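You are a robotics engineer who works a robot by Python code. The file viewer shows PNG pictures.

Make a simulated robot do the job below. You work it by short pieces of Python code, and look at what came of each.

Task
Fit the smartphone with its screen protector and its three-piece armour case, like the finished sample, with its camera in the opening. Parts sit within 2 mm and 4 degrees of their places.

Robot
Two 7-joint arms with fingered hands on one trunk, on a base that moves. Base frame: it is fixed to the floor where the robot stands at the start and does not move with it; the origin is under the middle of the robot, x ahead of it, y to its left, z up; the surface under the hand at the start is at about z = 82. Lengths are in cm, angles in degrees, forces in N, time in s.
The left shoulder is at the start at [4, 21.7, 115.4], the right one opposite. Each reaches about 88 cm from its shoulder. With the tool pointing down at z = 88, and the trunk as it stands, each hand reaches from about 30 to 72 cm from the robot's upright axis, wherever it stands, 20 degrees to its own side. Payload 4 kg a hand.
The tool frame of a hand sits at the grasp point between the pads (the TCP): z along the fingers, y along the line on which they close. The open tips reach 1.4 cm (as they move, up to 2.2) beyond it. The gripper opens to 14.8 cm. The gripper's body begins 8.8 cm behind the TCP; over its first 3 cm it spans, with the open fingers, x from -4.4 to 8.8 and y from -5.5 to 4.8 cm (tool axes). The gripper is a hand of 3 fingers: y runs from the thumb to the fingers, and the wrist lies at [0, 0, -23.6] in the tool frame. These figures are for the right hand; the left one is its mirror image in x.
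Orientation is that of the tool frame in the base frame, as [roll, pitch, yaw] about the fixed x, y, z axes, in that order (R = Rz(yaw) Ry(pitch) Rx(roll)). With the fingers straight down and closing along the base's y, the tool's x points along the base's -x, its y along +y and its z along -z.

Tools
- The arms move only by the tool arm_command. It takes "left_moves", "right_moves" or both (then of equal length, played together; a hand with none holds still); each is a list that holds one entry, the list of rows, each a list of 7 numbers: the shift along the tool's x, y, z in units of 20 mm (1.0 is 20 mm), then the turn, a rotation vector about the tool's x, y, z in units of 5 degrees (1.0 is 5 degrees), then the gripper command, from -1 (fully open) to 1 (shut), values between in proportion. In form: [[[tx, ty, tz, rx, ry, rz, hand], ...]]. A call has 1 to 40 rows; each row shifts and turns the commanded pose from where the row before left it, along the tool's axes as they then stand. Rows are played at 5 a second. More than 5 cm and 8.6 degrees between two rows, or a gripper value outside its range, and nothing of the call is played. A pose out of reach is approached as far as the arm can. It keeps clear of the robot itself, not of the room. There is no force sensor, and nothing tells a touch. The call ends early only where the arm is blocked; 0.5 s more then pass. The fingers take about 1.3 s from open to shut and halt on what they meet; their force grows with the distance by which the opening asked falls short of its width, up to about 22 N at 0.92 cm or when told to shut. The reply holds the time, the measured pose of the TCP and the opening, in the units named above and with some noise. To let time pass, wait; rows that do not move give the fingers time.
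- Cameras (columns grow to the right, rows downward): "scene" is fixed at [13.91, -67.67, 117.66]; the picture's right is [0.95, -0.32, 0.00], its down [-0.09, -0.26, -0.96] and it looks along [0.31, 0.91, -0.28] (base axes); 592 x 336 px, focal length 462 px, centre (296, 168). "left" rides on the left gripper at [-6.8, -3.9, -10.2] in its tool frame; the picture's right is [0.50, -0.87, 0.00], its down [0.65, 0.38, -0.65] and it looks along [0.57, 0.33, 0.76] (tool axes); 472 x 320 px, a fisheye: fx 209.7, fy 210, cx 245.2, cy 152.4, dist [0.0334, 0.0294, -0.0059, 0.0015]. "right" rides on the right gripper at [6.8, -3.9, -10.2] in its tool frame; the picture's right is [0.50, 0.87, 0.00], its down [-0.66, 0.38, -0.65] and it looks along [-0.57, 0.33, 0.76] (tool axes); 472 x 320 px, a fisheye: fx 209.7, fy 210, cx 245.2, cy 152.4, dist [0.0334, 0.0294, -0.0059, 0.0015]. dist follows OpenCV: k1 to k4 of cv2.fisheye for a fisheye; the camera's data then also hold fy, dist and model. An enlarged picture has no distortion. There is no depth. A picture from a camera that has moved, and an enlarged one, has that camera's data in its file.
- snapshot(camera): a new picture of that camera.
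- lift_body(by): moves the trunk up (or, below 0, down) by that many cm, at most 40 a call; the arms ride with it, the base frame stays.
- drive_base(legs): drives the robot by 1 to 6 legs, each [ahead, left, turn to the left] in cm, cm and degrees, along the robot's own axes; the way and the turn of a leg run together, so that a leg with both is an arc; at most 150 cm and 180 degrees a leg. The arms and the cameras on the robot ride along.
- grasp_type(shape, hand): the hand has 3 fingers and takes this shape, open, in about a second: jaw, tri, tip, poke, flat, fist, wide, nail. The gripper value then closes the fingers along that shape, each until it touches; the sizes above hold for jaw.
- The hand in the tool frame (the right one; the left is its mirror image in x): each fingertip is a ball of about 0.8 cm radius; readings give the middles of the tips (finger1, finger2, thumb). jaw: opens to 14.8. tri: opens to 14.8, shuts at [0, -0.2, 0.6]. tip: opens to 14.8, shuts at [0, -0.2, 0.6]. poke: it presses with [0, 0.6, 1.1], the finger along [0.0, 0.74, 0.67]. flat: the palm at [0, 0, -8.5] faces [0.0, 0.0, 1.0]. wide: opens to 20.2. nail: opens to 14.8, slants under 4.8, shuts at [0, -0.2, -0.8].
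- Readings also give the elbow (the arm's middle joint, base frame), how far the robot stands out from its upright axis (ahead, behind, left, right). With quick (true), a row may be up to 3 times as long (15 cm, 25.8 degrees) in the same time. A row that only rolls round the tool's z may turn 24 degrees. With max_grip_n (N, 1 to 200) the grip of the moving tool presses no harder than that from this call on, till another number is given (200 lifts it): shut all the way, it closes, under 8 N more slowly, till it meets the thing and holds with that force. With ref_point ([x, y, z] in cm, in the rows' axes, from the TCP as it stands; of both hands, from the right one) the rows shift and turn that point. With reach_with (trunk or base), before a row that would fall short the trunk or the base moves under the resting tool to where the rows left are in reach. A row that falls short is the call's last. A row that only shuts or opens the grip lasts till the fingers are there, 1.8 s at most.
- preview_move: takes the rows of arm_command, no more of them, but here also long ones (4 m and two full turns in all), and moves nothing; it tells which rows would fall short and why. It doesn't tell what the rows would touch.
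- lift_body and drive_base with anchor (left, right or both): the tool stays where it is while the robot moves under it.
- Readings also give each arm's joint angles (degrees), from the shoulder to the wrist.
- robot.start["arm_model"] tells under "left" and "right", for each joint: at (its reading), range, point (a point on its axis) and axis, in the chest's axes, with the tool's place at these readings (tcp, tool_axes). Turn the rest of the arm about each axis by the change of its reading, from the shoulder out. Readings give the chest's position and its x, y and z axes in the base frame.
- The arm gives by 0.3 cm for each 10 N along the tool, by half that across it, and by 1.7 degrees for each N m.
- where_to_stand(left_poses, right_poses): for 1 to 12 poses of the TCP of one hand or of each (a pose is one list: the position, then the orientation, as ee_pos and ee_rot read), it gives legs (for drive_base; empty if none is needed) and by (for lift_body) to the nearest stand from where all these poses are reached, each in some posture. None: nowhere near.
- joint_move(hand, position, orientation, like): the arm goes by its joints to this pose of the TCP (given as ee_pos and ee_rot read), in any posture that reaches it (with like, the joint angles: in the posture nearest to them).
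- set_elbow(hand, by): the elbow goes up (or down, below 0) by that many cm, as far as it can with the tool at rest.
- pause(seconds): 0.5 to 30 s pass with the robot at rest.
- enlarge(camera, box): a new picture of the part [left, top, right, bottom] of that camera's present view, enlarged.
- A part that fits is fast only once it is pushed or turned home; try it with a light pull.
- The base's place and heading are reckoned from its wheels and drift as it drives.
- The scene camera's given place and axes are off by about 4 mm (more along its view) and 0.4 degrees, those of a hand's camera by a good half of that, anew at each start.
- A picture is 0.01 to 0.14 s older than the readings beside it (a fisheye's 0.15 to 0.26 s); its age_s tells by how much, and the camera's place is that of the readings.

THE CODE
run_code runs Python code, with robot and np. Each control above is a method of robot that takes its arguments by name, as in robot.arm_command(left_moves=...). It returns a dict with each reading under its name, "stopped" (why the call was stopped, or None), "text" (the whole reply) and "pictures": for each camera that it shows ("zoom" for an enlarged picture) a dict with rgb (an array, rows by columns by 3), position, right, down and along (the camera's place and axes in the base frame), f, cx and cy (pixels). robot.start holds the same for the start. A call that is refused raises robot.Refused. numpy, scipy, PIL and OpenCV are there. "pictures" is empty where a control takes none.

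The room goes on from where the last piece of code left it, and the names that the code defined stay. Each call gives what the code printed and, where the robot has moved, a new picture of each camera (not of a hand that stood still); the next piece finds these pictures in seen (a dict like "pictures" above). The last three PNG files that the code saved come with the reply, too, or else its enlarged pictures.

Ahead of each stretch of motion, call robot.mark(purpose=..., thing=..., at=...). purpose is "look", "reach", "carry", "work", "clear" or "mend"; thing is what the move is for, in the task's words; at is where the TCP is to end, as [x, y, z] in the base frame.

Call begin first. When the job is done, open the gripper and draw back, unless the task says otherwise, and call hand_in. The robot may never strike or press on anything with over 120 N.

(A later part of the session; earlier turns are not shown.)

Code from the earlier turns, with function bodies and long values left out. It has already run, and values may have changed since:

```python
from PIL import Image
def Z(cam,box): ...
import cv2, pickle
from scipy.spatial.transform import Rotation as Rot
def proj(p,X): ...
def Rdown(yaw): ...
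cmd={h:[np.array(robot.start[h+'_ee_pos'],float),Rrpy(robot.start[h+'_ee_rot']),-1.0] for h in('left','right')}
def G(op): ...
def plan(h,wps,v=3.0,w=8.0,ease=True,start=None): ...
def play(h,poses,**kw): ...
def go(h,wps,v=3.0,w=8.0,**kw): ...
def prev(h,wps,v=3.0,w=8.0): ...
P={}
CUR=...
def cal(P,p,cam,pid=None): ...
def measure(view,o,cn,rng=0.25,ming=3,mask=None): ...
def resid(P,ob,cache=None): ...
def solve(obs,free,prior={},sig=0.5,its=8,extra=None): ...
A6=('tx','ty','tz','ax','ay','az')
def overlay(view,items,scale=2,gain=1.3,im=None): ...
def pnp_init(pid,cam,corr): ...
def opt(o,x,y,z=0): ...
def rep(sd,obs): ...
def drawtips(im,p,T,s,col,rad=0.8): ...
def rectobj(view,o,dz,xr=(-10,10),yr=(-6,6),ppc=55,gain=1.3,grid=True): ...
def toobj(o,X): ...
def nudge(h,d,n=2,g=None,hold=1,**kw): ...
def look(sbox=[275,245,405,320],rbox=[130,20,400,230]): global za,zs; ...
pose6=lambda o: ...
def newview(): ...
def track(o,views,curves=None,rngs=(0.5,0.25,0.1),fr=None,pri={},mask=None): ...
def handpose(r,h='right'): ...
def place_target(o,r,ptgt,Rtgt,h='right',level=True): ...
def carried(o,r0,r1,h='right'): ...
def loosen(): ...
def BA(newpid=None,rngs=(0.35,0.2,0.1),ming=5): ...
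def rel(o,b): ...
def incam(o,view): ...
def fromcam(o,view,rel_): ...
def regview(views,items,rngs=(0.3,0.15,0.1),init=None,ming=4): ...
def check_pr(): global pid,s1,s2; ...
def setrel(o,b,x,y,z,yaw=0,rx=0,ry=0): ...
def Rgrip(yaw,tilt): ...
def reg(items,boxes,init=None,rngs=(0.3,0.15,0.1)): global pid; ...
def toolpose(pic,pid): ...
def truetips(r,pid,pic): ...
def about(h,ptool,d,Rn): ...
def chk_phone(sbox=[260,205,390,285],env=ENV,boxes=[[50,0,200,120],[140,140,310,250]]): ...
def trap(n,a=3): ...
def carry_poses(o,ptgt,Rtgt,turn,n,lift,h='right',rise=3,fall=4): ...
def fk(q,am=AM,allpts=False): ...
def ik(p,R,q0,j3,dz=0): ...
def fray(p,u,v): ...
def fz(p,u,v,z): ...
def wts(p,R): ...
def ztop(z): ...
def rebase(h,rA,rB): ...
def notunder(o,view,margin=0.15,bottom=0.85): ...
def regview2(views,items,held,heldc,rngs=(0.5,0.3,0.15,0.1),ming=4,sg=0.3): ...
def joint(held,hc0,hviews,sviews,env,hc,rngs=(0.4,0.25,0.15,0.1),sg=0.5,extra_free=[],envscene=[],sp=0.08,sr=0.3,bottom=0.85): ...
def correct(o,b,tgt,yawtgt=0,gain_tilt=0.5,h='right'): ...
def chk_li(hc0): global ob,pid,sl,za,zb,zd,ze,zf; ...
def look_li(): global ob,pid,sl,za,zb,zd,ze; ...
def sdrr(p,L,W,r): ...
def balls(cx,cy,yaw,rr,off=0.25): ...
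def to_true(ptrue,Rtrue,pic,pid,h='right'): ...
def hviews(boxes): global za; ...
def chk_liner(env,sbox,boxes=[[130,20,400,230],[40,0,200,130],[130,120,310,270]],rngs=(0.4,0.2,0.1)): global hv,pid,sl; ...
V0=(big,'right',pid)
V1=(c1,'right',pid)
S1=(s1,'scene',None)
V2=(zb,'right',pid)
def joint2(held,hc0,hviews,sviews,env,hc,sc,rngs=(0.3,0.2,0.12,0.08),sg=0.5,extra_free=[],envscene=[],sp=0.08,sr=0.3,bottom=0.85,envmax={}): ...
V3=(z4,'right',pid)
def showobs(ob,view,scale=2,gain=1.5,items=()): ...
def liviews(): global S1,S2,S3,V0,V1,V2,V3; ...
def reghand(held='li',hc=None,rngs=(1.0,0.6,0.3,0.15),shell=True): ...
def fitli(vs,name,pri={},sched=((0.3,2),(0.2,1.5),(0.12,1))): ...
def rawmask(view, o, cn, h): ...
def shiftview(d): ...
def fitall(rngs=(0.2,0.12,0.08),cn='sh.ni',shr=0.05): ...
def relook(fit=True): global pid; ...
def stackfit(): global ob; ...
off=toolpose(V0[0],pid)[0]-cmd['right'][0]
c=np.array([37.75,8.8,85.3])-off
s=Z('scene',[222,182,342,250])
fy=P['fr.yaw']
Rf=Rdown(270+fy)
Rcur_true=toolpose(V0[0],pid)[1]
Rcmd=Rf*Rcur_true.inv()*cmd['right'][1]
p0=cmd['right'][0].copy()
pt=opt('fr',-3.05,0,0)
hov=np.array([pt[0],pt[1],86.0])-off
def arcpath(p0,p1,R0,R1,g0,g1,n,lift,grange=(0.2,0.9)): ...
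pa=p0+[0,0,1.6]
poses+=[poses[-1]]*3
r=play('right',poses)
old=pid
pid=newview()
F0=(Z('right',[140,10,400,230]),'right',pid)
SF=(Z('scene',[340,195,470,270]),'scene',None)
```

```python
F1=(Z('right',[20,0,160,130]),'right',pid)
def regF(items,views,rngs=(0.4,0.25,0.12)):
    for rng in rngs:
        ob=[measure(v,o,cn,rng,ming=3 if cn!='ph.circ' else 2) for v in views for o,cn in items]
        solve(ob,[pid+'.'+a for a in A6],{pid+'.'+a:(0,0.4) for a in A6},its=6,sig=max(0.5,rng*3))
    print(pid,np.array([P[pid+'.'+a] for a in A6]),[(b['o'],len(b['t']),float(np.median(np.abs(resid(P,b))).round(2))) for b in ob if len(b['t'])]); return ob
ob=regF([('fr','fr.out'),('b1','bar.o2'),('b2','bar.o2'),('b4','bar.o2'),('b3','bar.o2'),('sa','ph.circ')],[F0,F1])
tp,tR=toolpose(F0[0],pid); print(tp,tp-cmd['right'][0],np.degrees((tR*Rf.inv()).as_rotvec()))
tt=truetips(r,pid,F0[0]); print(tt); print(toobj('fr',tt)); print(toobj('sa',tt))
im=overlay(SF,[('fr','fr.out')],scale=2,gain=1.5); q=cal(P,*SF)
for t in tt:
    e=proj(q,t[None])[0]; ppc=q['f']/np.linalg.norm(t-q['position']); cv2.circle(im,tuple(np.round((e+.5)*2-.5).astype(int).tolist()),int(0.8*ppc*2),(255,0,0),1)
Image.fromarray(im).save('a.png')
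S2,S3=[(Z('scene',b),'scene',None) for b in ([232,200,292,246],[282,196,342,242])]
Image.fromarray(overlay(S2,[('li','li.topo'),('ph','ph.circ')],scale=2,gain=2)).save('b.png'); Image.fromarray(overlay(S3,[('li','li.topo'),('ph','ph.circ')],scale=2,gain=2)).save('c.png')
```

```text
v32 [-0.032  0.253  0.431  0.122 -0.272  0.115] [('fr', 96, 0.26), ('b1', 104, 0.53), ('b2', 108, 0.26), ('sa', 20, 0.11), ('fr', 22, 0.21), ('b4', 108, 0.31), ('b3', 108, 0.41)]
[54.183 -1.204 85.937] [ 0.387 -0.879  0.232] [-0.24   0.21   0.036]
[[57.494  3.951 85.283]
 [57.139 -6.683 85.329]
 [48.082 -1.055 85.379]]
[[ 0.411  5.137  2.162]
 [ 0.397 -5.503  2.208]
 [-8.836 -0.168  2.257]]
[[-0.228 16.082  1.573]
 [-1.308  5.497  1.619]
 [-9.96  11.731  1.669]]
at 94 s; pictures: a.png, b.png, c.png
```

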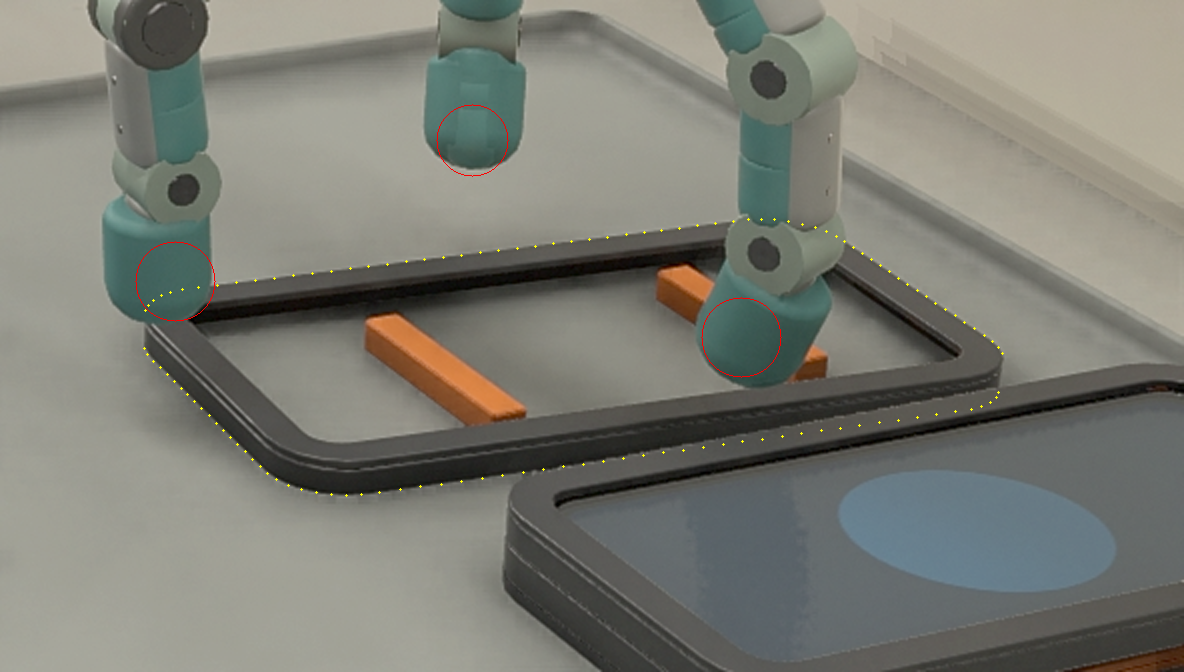

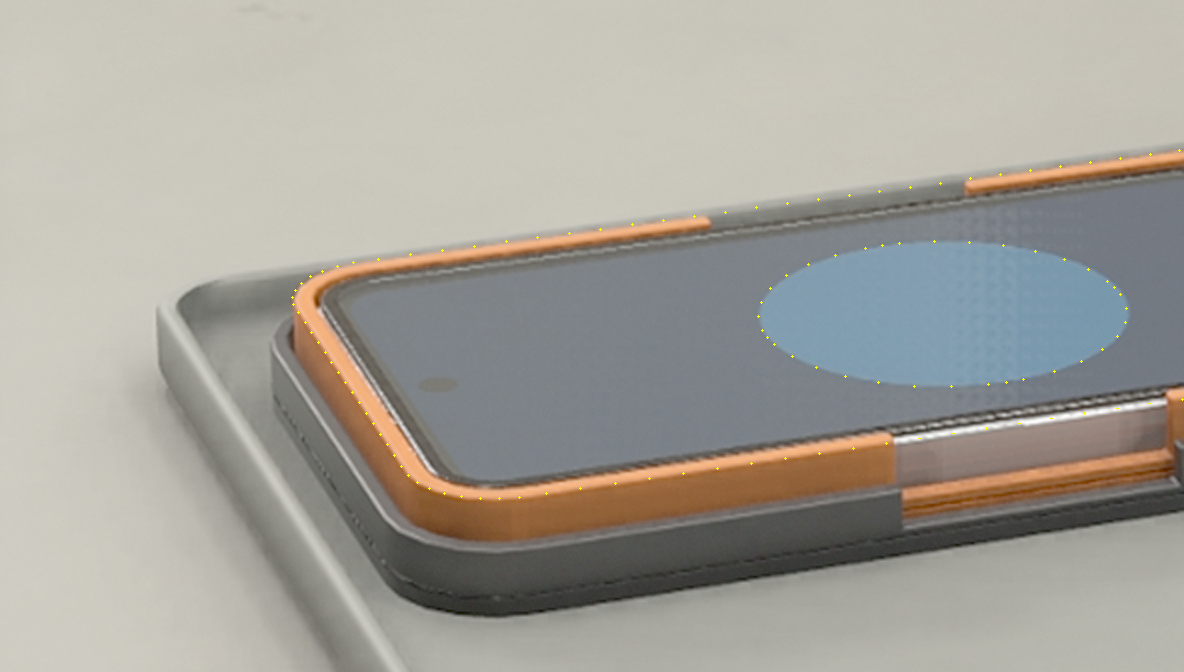

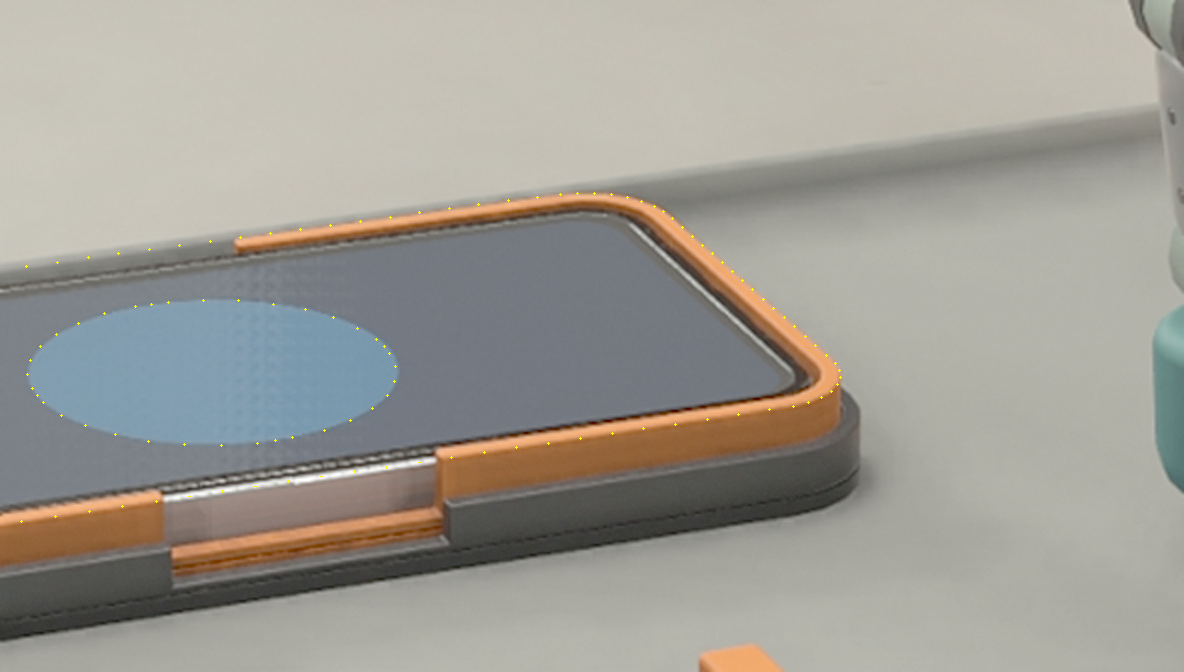

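```python
d=Rot.from_euler('z',fy,degrees=True).apply([-0.32,0.21,0]); p0=cmd['right'][0].copy()
Rn=Rf*tR.inv()*cmd['right'][1]
r=go('right',[(p0+d+[0,0,-0.3],Rn,G(10.1),2),(p0+d+[0,0,-1.4],None,None,3),(p0+d+[0,0,-2.03],None,None,3),(None,None,None,3)])
def frlook(items=[('fr','fr.out'),('b1','bar.o2'),('b2','bar.o2'),('b4','bar.o2'),('b3','bar.o2'),('sa','ph.circ')]):
    global pid,F0,F1,SF,tt
    old=pid; pid=newview()
    for a in A6: P[pid+'.'+a]=P[old+'.'+a]
    F0=(Z('right',[140,10,400,230]),'right',pid); SF=(Z('scene',[340,195,470,270]),'scene',None); F1=(Z('right',[10,0,150,130]),'right',pid)
    regF(items,[F0,F1]); tt=truetips(r,pid,F0[0]); print(toobj('fr',tt))
frlook()
Image.fromarray(overlay(F0,[('fr','fr.out'),('sa','ph.circ')],scale=2,gain=1.5)).save('a.png')
Image.fromarray(overlay(SF,[('fr','fr.out'),('sa','ph.circ')],scale=2,gain=1.5)).save('b.png')
```

```text
right t 96.6 stopped None pos [53.93, -0.42, 83.89] rot [179.9, -0.2, 88.5] err [ 0.45 -0.31  0.21] [-0.  -0.   0.6] open 9.96 
  tips [[5.15, 2.88, 0.62], [-5.01, 2.87, 0.61], [0.02, -5.77, 0.62]] J [97.6, 37.8, -116.8, 93.2, -107.7, 79.5, -126.2]
v33 [-0.033  0.201  0.264  0.153 -0.296  0.341] [('fr', 80, 0.21), ('b1', 106, 0.66), ('b2', 108, 0.26), ('sa', 20, 0.17), ('fr', 15, 0.23), ('b4', 108, 0.26), ('b3', 61, 0.28)]
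[[-0.16   5.194  0.13 ]
 [-0.184 -4.966  0.091]
 [-8.817  0.076  0.107]]
at 97 s; pictures: scene, right, a.png, b.png
```

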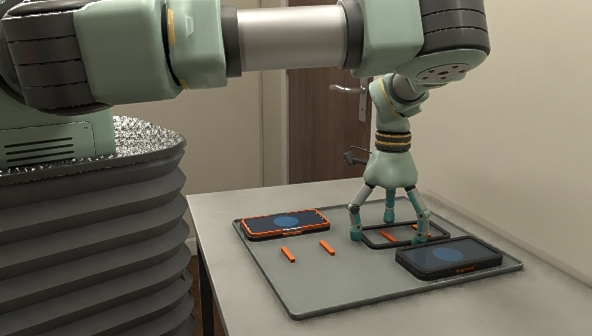

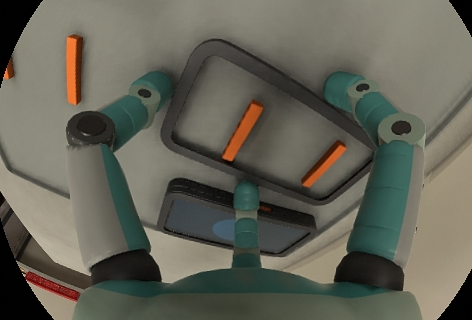

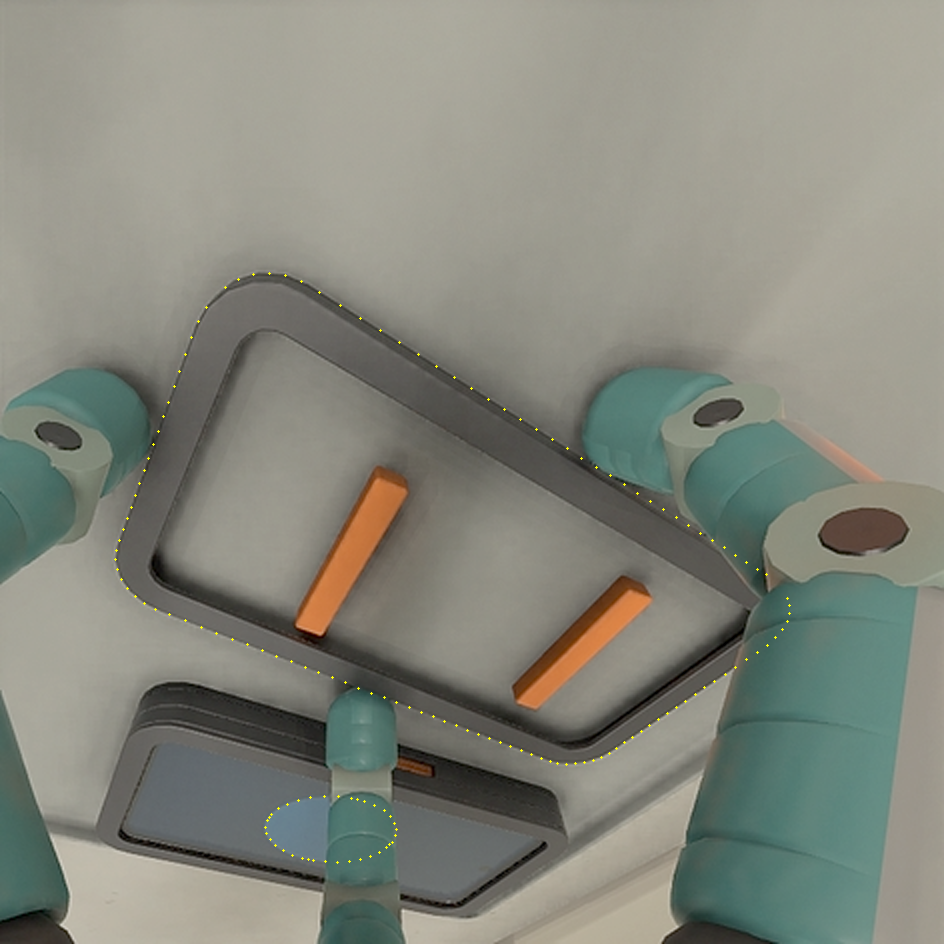

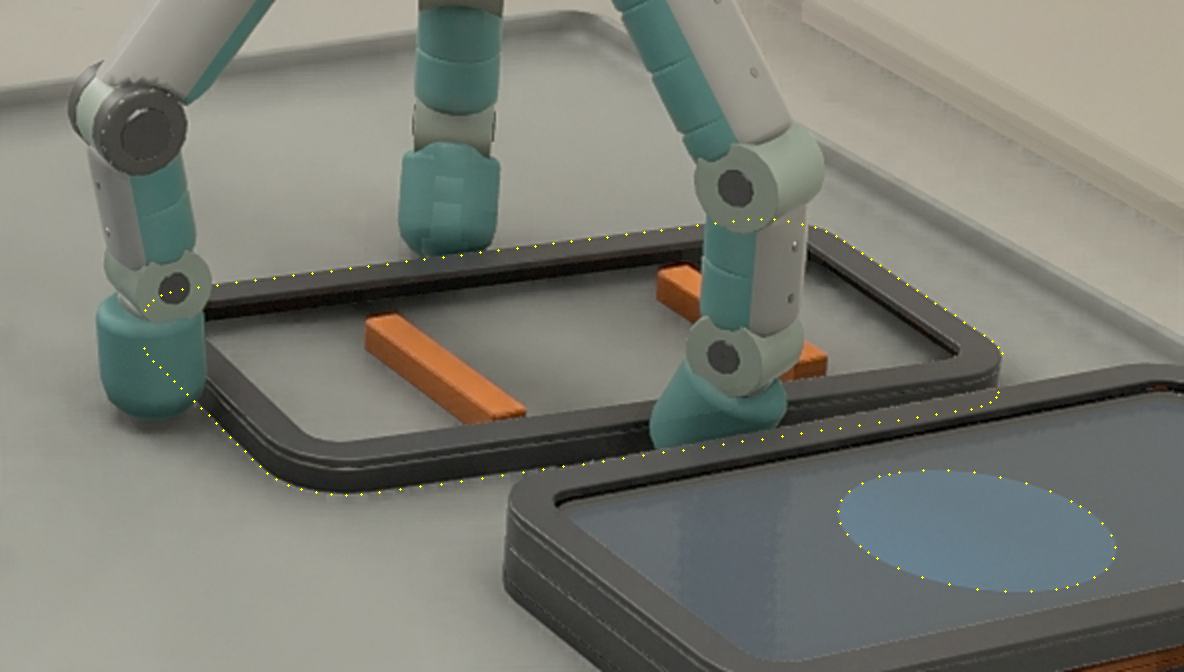

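```python
r=go('right',[(cmd['right'][0]+[0,0,-0.04],None,1.0,1),(None,None,None,4)],max_grip_n=7)
frlook([('b1','bar.o2'),('b2','bar.o2'),('b4','bar.o2'),('b3','bar.o2'),('sa','ph.circ')])
track('fr',[F0,SF],['fr.out'],rngs=(0.3,0.15,0.1),fr=['fr.x','fr.y','fr.yaw','fr.z']); print(toobj('fr',tt))
Image.fromarray(overlay(F0,[('fr','fr.out'),('sa','ph.circ')],scale=2,gain=1.5)).save('a.png')
Image.fromarray(overlay(SF,[('fr','fr.out'),('sa','ph.circ')],scale=2,gain=1.5)).save('b.png')
```

```text
right t 98.2 stopped None pos [53.9, -0.42, 83.89] rot [179.8, -0.2, 88.5] err [ 0.42 -0.31  0.25] [-0.  -0.1  0.6] open 9.06 
  tips [[4.67, 2.65, 0.61], [-4.68, 2.62, 0.64], [0.01, -5.22, 0.57]] J [97.5, 37.8, -116.8, 93.2, -107.8, 79.5, -126.1]
v34 [-0.075  0.187  0.237  0.104 -0.172  0.325] [('b1', 106, 0.44), ('b2', 108, 0.22), ('sa', 19, 0.15), ('b4', 108, 0.36), ('b3', 61, 0.28)]
[[-0.458  4.733  0.175]
 [-0.486 -4.616  0.093]
 [-8.327  0.072  0.169]]
fr {'x': (57.101, 0.007), 'y': (-1.033, 0.008), 'yaw': (-1.188, 0.098), 'z': (83.142, 0.005)} [(73, 0.09), (67, 0.1)]
[[-0.583  4.598  0.155]
 [-0.718 -4.751  0.072]
 [-8.505  0.026  0.149]]
at 98 s; pictures: scene, right, a.png, b.png
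```

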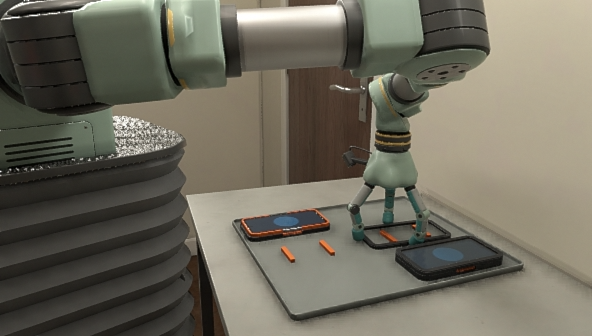

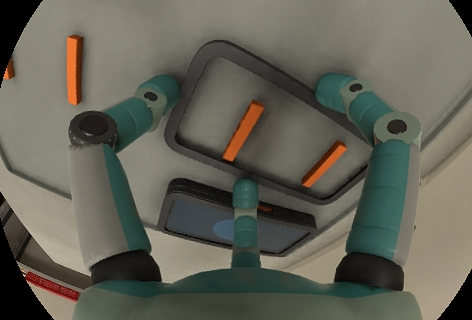

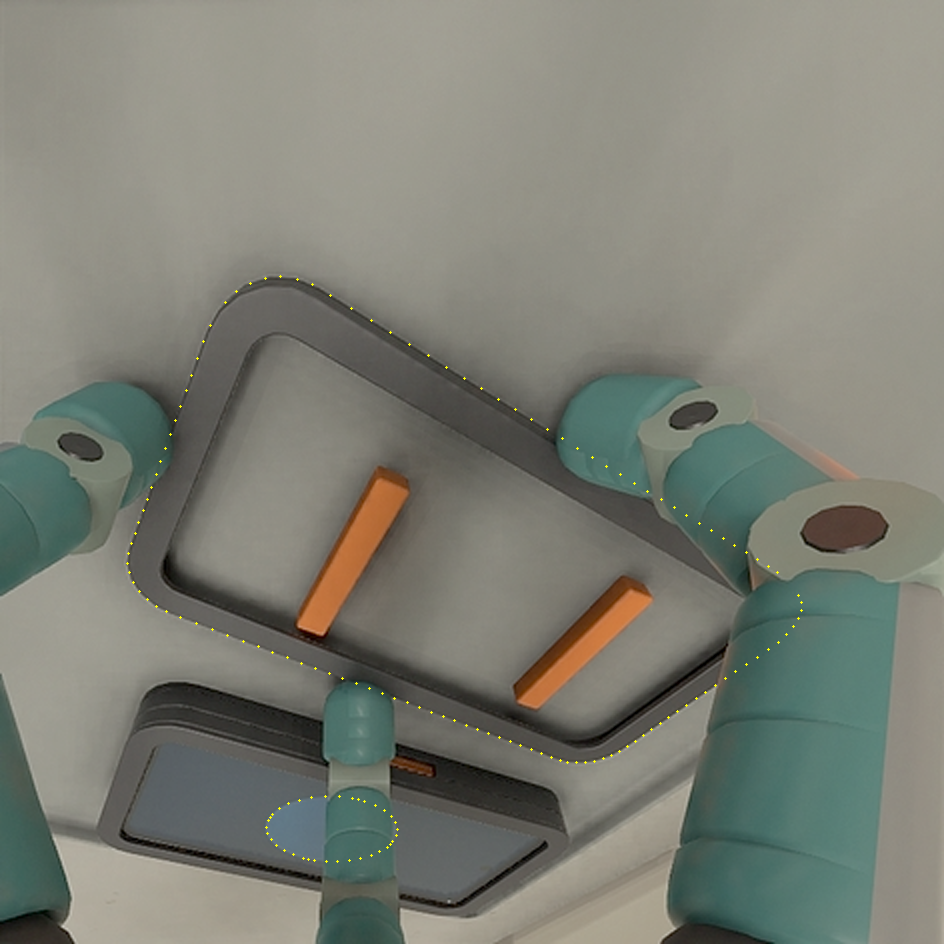

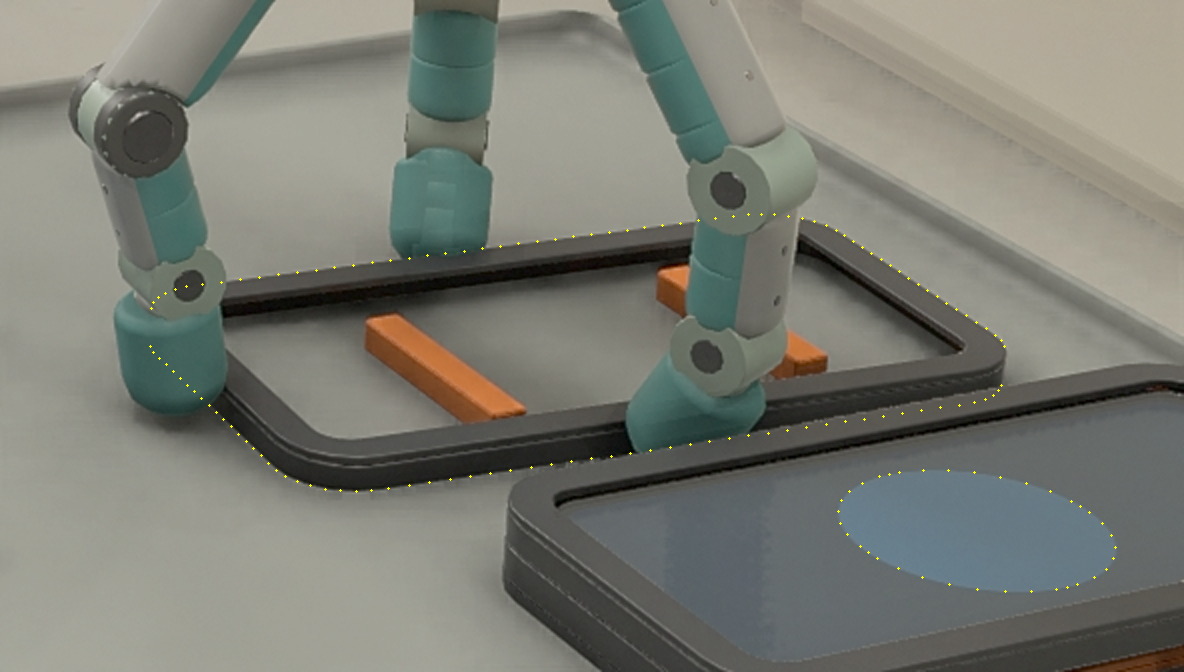

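```python
frc=incam('fr',F0); r0=r
robot.mark(purpose='carry',thing='front frame onto the phone in its case',at=[34.7,9.3,85.6])
p0=cmd['right'][0].copy()
r=go('right',[(p0+[0,0,0.4],None,None,1),(p0+[0,0,1.1],None,None,1),(p0+[0,0,2.4],None,None,2),(None,None,None,2)])
frlook([('b1','bar.o2'),('b2','bar.o2'),('b4','bar.o2'),('b3','bar.o2'),('sa','ph.circ')])
fromcam('fr',F0,frc)
track('fr',[F0,SF],['fr.out'],rngs=(0.3,0.15,0.1)); print(toobj('fr',tt))
Image.fromarray(overlay(F0,[('fr','fr.out'),('sa','ph.circ')],scale=2,gain=1.5)).save('a.png')
Image.fromarray(overlay(SF,[('fr','fr.out'),('sa','ph.circ')],scale=2,gain=1.5)).save('b.png')
```

```text
right t 99.5 stopped None pos [53.92, -0.57, 86.26] rot [179.9, -0.2, 88.5] err [ 0.44 -0.46  0.22] [-0.  -0.   0.6] open 7.52 
  tips [[4.21, 2.17, 0.66], [-4.32, 1.96, 0.58], [-0.01, -4.24, 0.53]] J [100.2, 38.2, -116.6, 94.0, -106.6, 81.8, -127.3]
v35 [-0.228  0.366  0.336  0.004 -0.256  0.207] [('b1', 108, 0.34), ('b2', 108, 0.27), ('sa', 25, 0.13), ('b4', 79, 0.36), ('b3', 68, 0.45)]
[[-1.041  4.15   2.386]
 [-1.349 -4.377  2.437]
 [-7.499  0.003  2.499]]
fr {'x': (56.837, 0.015), 'y': (-0.944, 0.01), 'z': (85.277, 0.012), 'yaw': (-1.445, 0.122), 'rx': (-0.473, 0.171), 'ry': (-0.646, 0.056)} [(17, 0.8), (33, 0.33)]
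[[-0.792  4.06   0.293]
 [-1.06  -4.468  0.277]
 [-7.229 -0.117  0.444]]
at 101 s; pictures: scene, right, a.png, b.png
```

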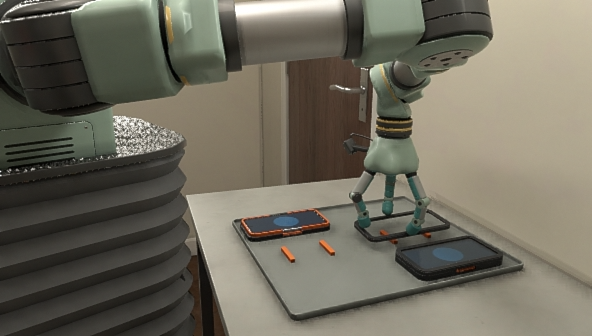

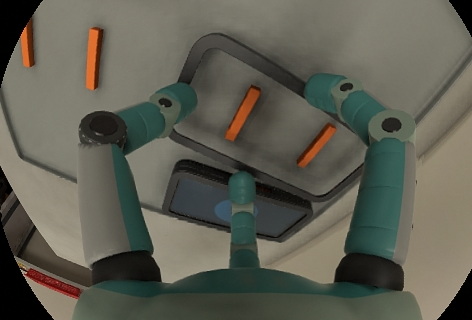

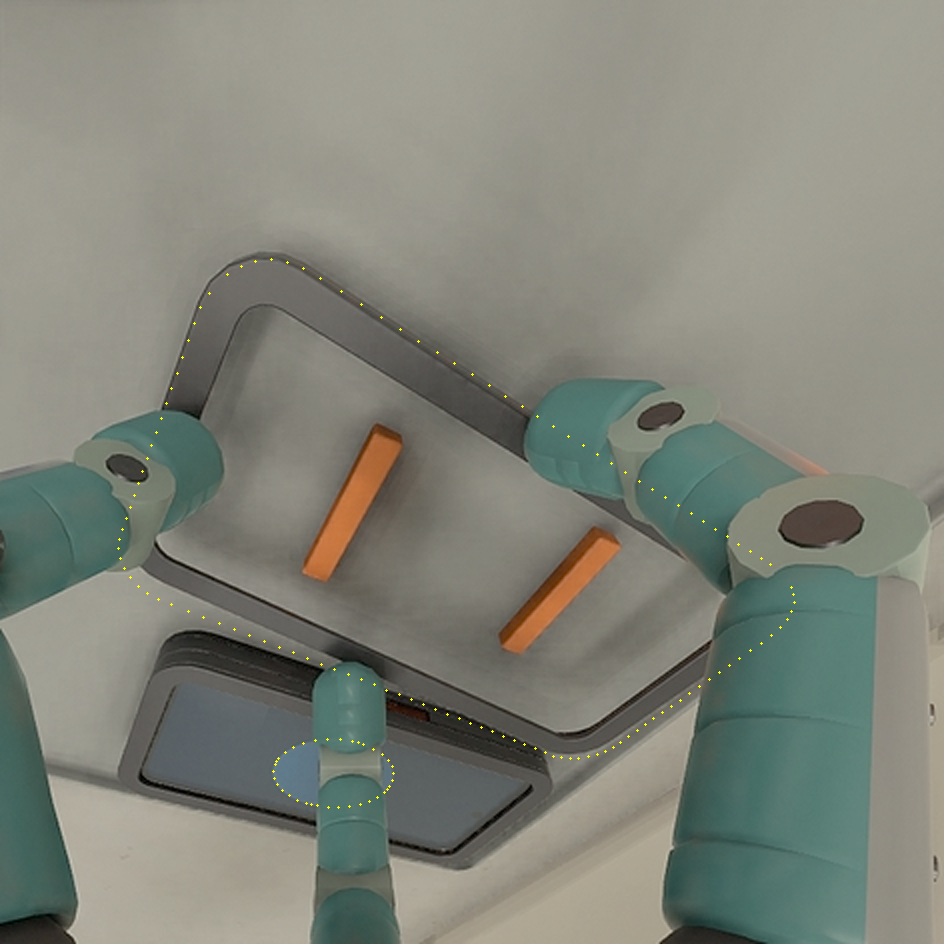

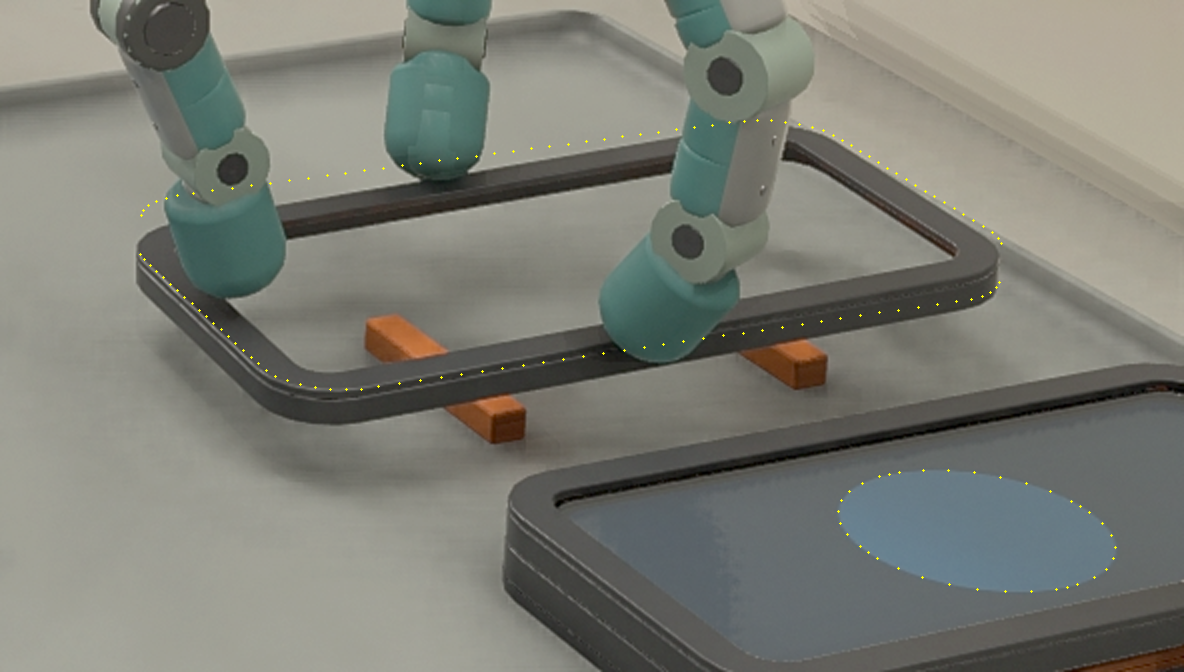

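```python
rs=robot.snapshot(camera='scene'); print({k:v for k,v in rs.items() if k not in('pictures','text')})
F0=(Z('right',[140,10,400,230]),'right',pid); SF=(Z('scene',[340,195,470,270]),'scene',None)
P['fr.z']-=0.55; P['fr.ry']=-2
for rng,sig in ((0.5,4),(0.3,2),(0.15,1),(0.1,0.7)):
    ob=[measure(v,'fr','fr.out',rng,ming=3) for v in (F0,SF)]
    sd=solve(ob,pose6('fr'),{},its=6,sig=sig)
print([(len(b['t']),float(np.median(np.abs(resid(P,b))).round(2))) for b in ob],{k:round(float(P[k]),3) for k in sd}); print(toobj('fr',tt))
Image.fromarray(overlay(F0,[('fr','fr.out')],scale=2,gain=1.5)).save('a.png')
Image.fromarray(overlay(SF,[('fr','fr.out')],scale=2,gain=1.5)).save('b.png')
z=Z('scene',[350,205,430,250]); Image.fromarray(overlay((z,'scene',None),[],scale=2,gain=1.7)).save('c.png')
```

```text
{'stopped': None, 'taken': ''}
[(53, 0.2), (93, 0.28)] {'fr.x': 56.704, 'fr.y': -0.981, 'fr.z': 84.888, 'fr.yaw': -1.584, 'fr.rx': 0.15, 'fr.ry': -2.834}
[[-0.64   4.103  0.661]
 [-0.886 -4.426  0.747]
 [-7.056 -0.087  1.103]]
at 105 s; pictures: a.png, b.png, c.png
```

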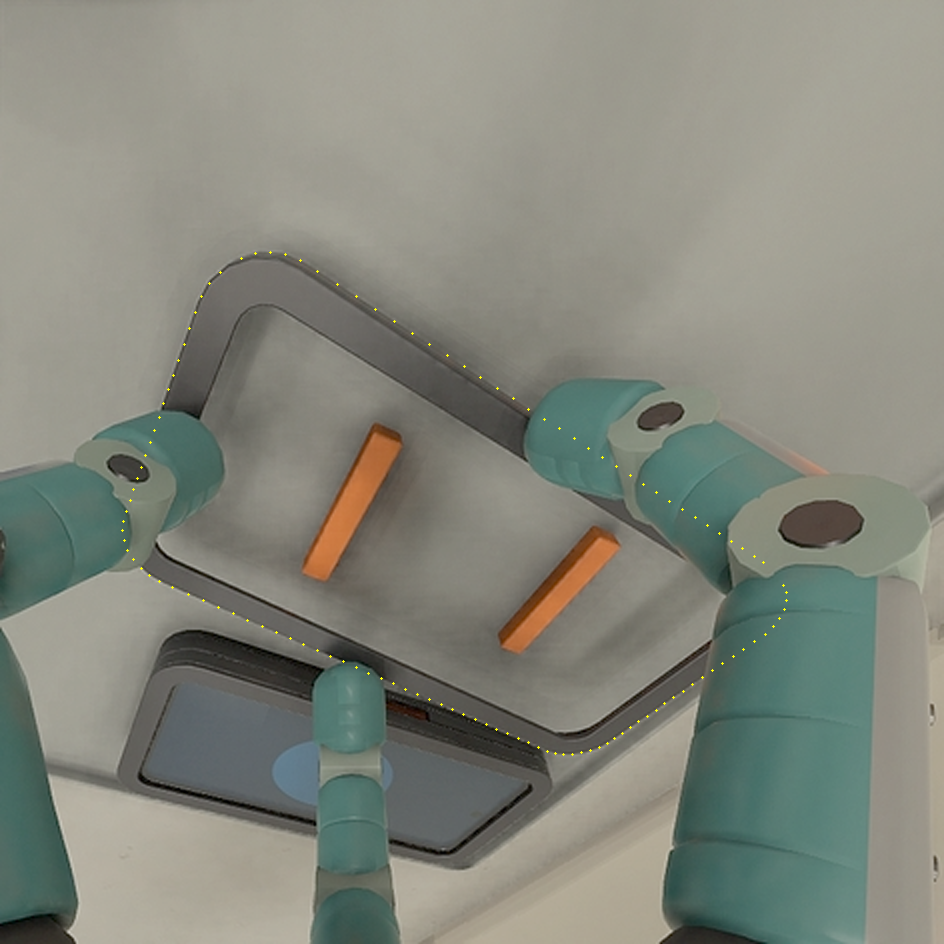

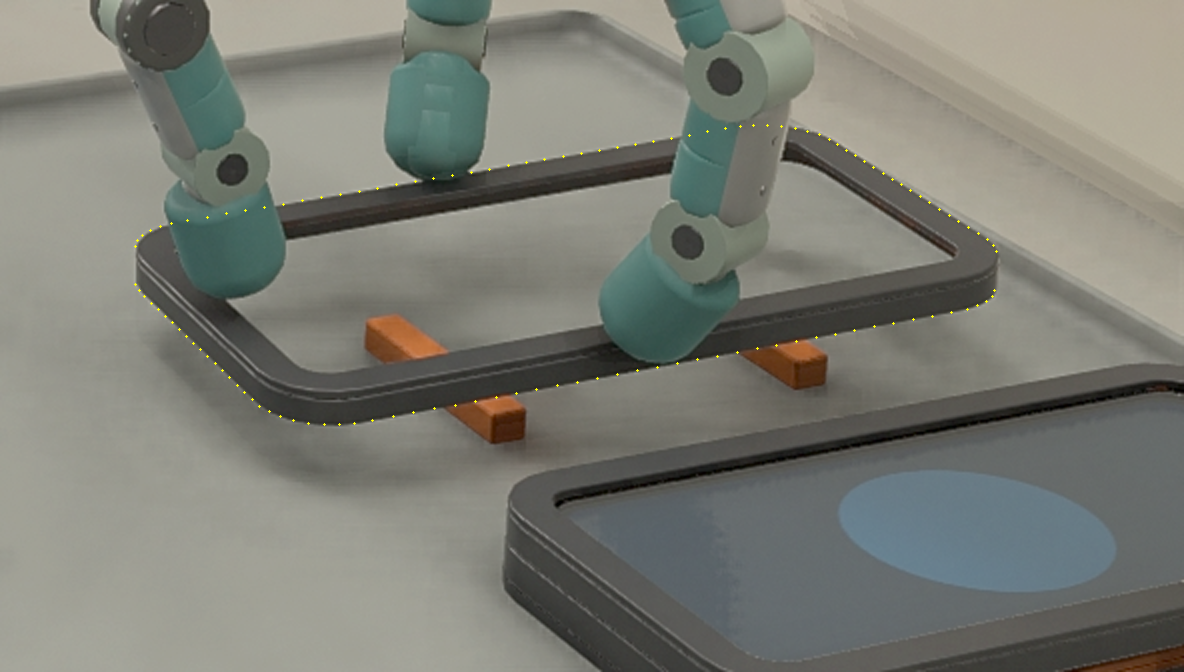

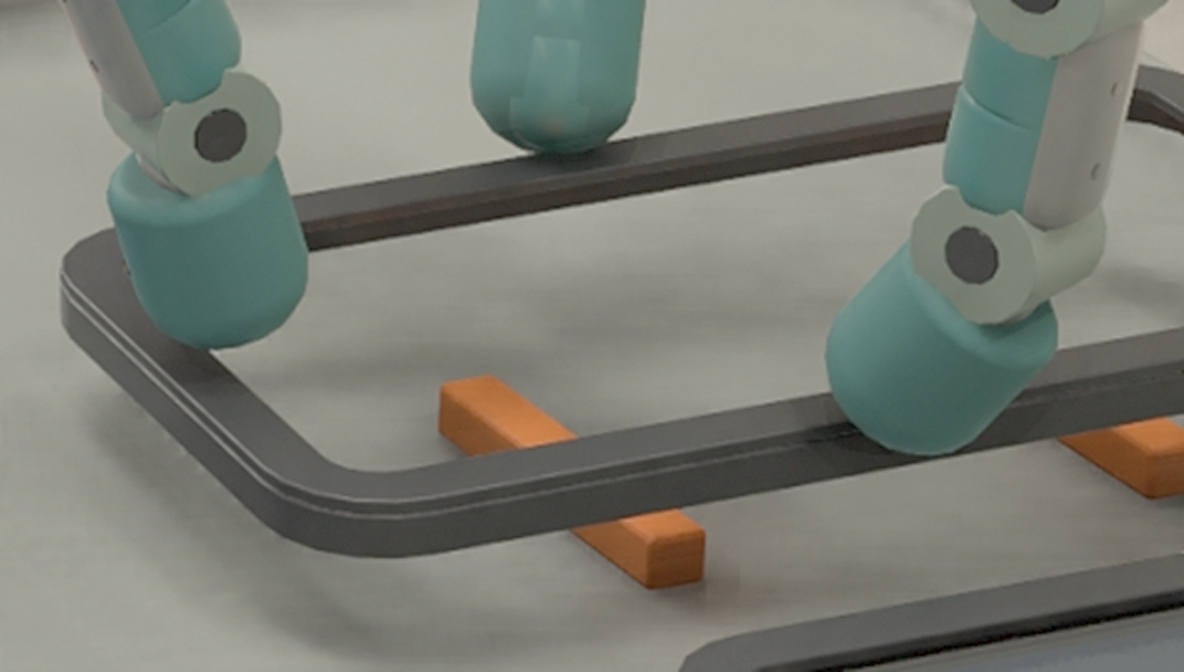

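```python
frc=incam('fr',F0)
offh=toolpose(F0[0],pid)[0]-cmd['right'][0]; print(offh,off)
tgt=np.array([37.73,8.80,85.3]); Rt=Rot.from_euler('xyz',[0,-1.6,2.3],degrees=True)
poses=carry_poses('fr',tgt,Rt,4,14,85.8,rise=5,fall=4)
dd=offh-off
poses=[(p+dd*(i+1)/len(poses),R,g) for i,(p,R,g) in enumerate(poses)]; poses+=[poses[-1]]*3
r=play('right',poses)
old=pid; pid=newview()
for a in A6: P[pid+'.'+a]=P['v31.'+a]
liviews(); fromcam('fr',V0,frc); rel('fr','li')
Image.fromarray(overlay(V0,[('fr','fr.out'),('li','li.topo'),('ph','ph.circ'),('b3','bar.out'),('b4','bar.out')],scale=2,gain=1.5)).save('a.png')
Image.fromarray(overlay(S1,[('fr','fr.out'),('li','li.topo')],scale=2,gain=1.7)).save('b.png')
```

```text
[ 0.362 -0.886  0.138] [ 0.075 -0.747  0.295]
right t 110.2 stopped None pos [34.91, 8.9, 86.75] rot [-178.9, 0.1, 92.0] err [ 0.14 -0.42  0.39] [-0.2 -0.   0.2] open 7.45 
  tips [[4.21, 2.17, 0.66], [-4.32, 1.96, 0.58], [-0.01, -4.24, 0.53]] J [98.6, 24.0, -110.7, 120.5, -115.4, 84.2, -89.4]
fr in li [-0.095 -0.02   1.555] [-0.461 -1.884 -0.02 ]
at 113 s; pictures: scene, right, a.png, b.png
```

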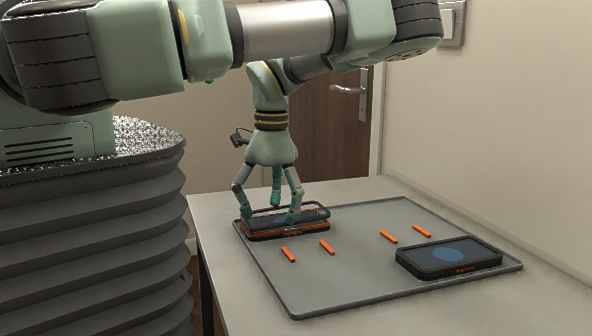

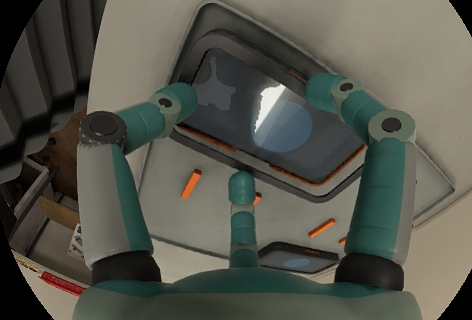

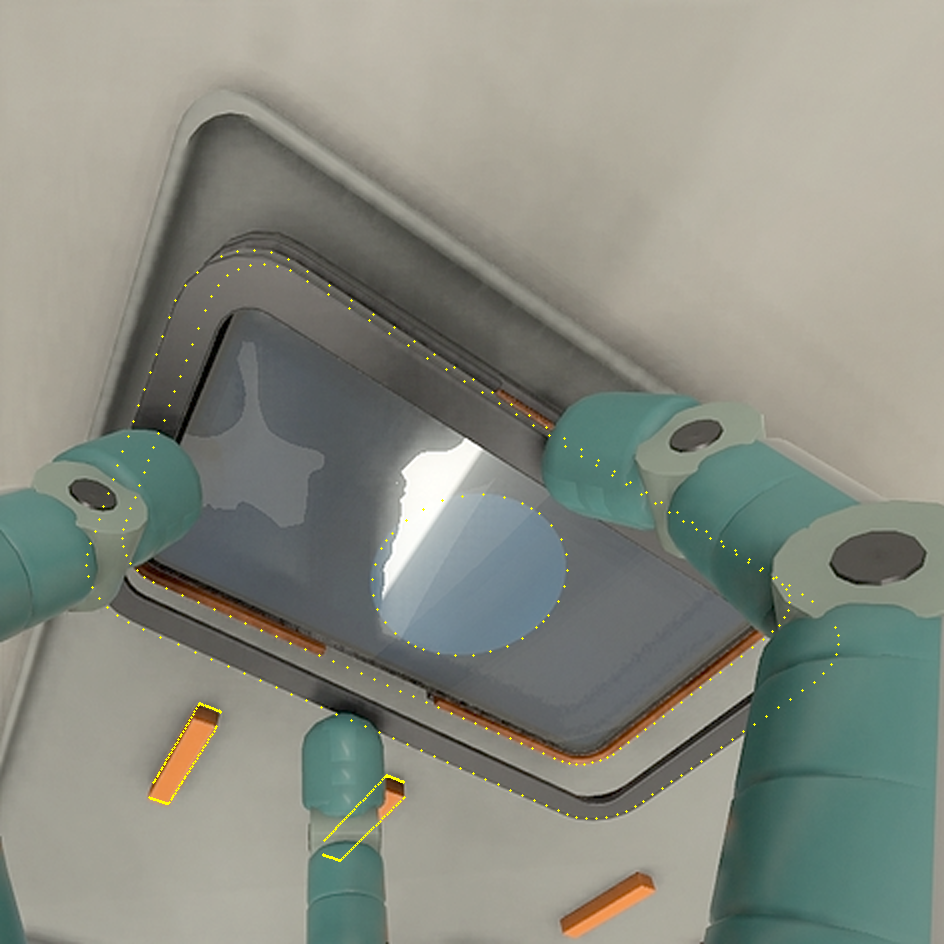

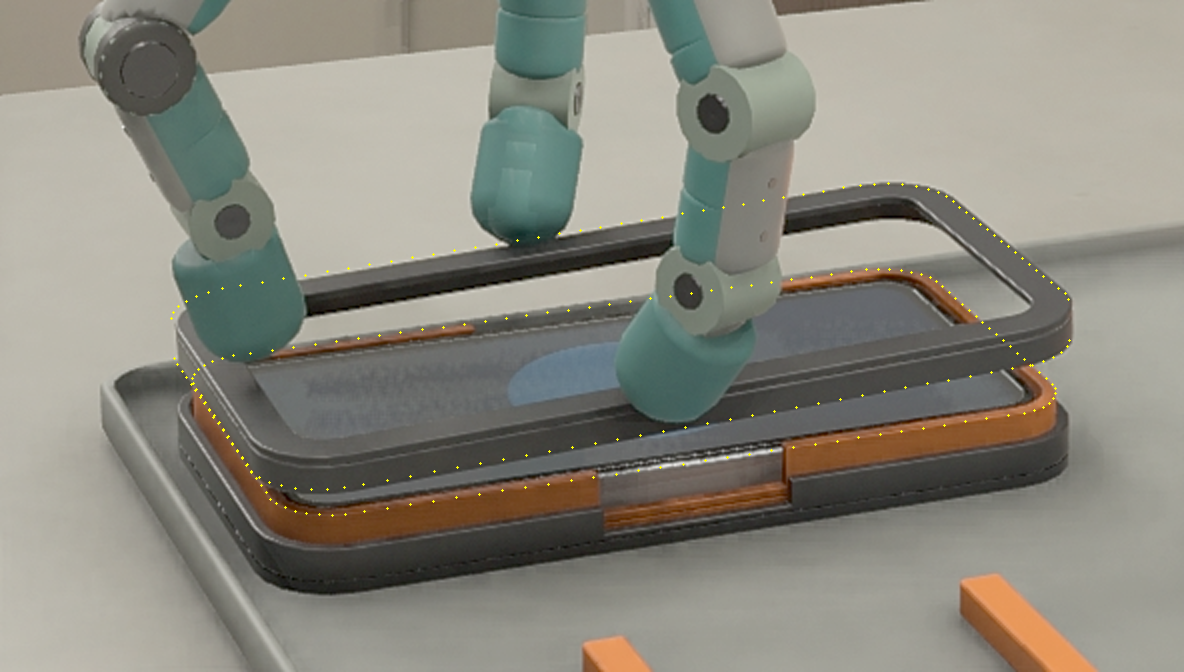

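```python
print(CUR['fr.in'])
CUR['fr.i2']=dict(CUR['fr.in']); CUR['fr.i2']['only']='far'; 
def farside(o,view):
    def m(X,t): 
        l=toobj(o,X); return (l[:,1]<-2.5)|(l[:,0]>6.5)
    return m
def frfit(rngs=(0.25,0.15,0.1)):
    global ob
    for rng in rngs:
        ob=[measure(v,o,cn,rng+0.1,ming=3 if cn!='ph.circ' else 2) for v in (V2,V3) for o,cn in [('sa','ph.circ'),('b1','bar.o2'),('b3','bar.o2'),('b4','bar.o2')]]
        ob+=[measure(V0,'ph','ph.circ',rng,ming=2)]+[measure(v,'li','li.o3',rng,ming=3,mask=farside('li',v)) for v in (V0,V2,V3)]
        solve(ob,[pid+'.'+a for a in A6],{pid+'.'+a:(0,0.4) for a in A6},its=6,sig=max(0.6,rng*5))
    print(pid,np.array([P[pid+'.'+a] for a in A6]),[(b['o'],len(b['t']),float(np.median(np.abs(resid(P,b))).round(2))) for b in ob if len(b['t'])])
    fromcam('fr',V0,frc); rel('fr','li')
frfit()
def frfit2():
    global ob
    for rng,sig in ((0.15,1.5),(0.1,0.8),(0.08,0.6)):
        ob=[measure(v,'fr','fr.out',rng,ming=3,mask=farside('fr',v)) for v in (V0,V2,V3)]+[measure(v,'fr','fr.out',rng,ming=3) for v in (S2,S3)]+[measure(V1,'fr','fr.out',0.06,ming=2,mask=lambda X,t:toobj('fr',X)[:,1]<3)]
        sd=solve(ob,pose6('fr'),{},its=6,sig=sig)
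    print([(len(b['t']),float(np.median(np.abs(resid(P,b))).round(2))) for b in ob if len(b['t'])]); rel('fr','li'); rel('fr','sh')
frfit2()
V4=(Z('right',[165,15,265,115]),'right',pid)
Image.fromarray(overlay(V4,[('fr','fr.out'),('fr','fr.in'),('sh','sh.out'),('ph','ph.scr')],scale=2,gain=2)).save('a.png')
Image.fromarray(showobs(ob,S2,items=[('fr','fr.out'),('li','li.topo')],gain=1.7)).save('b.png')
Image.fromarray(showobs(ob,S3,items=[('fr','fr.out'),('li','li.topo')],gain=1.7)).save('c.png')
```

```text
{'L': 'fri.L', 'W': 'fri.W', 'r': 'fri.r', 'z1': 0, 'z0': 0, 'ch': (0.33, 0.33, 0.33), 'pol': -1, 'only': 'near'}
v36 [-0.194  0.274  0.23   0.217  0.15   0.332] [('sa', 40, 0.21), ('b1', 108, 0.27), ('b3', 85, 0.44), ('b4', 37, 0.12), ('sa', 40, 0.18), ('b1', 108, 0.25), ('ph', 37, 0.3), ('li', 39, 0.25), ('li', 18, 0.19), ('li', 28, 0.07)]
fr in li [-0.047 -0.025  1.52 ] [-0.203 -2.008 -0.121]
[(41, 0.15), (28, 0.04), (24, 0.04), (51, 0.14), (58, 0.17), (4, 2.34)]
fr in li [-0.032 -0.013  1.505] [-0.423 -2.443 -0.284]
fr in sh [-0.019 -0.106  2.087] [-0.212 -2.288 -0.267]
at 115 s; pictures: a.png, b.png, c.png
```

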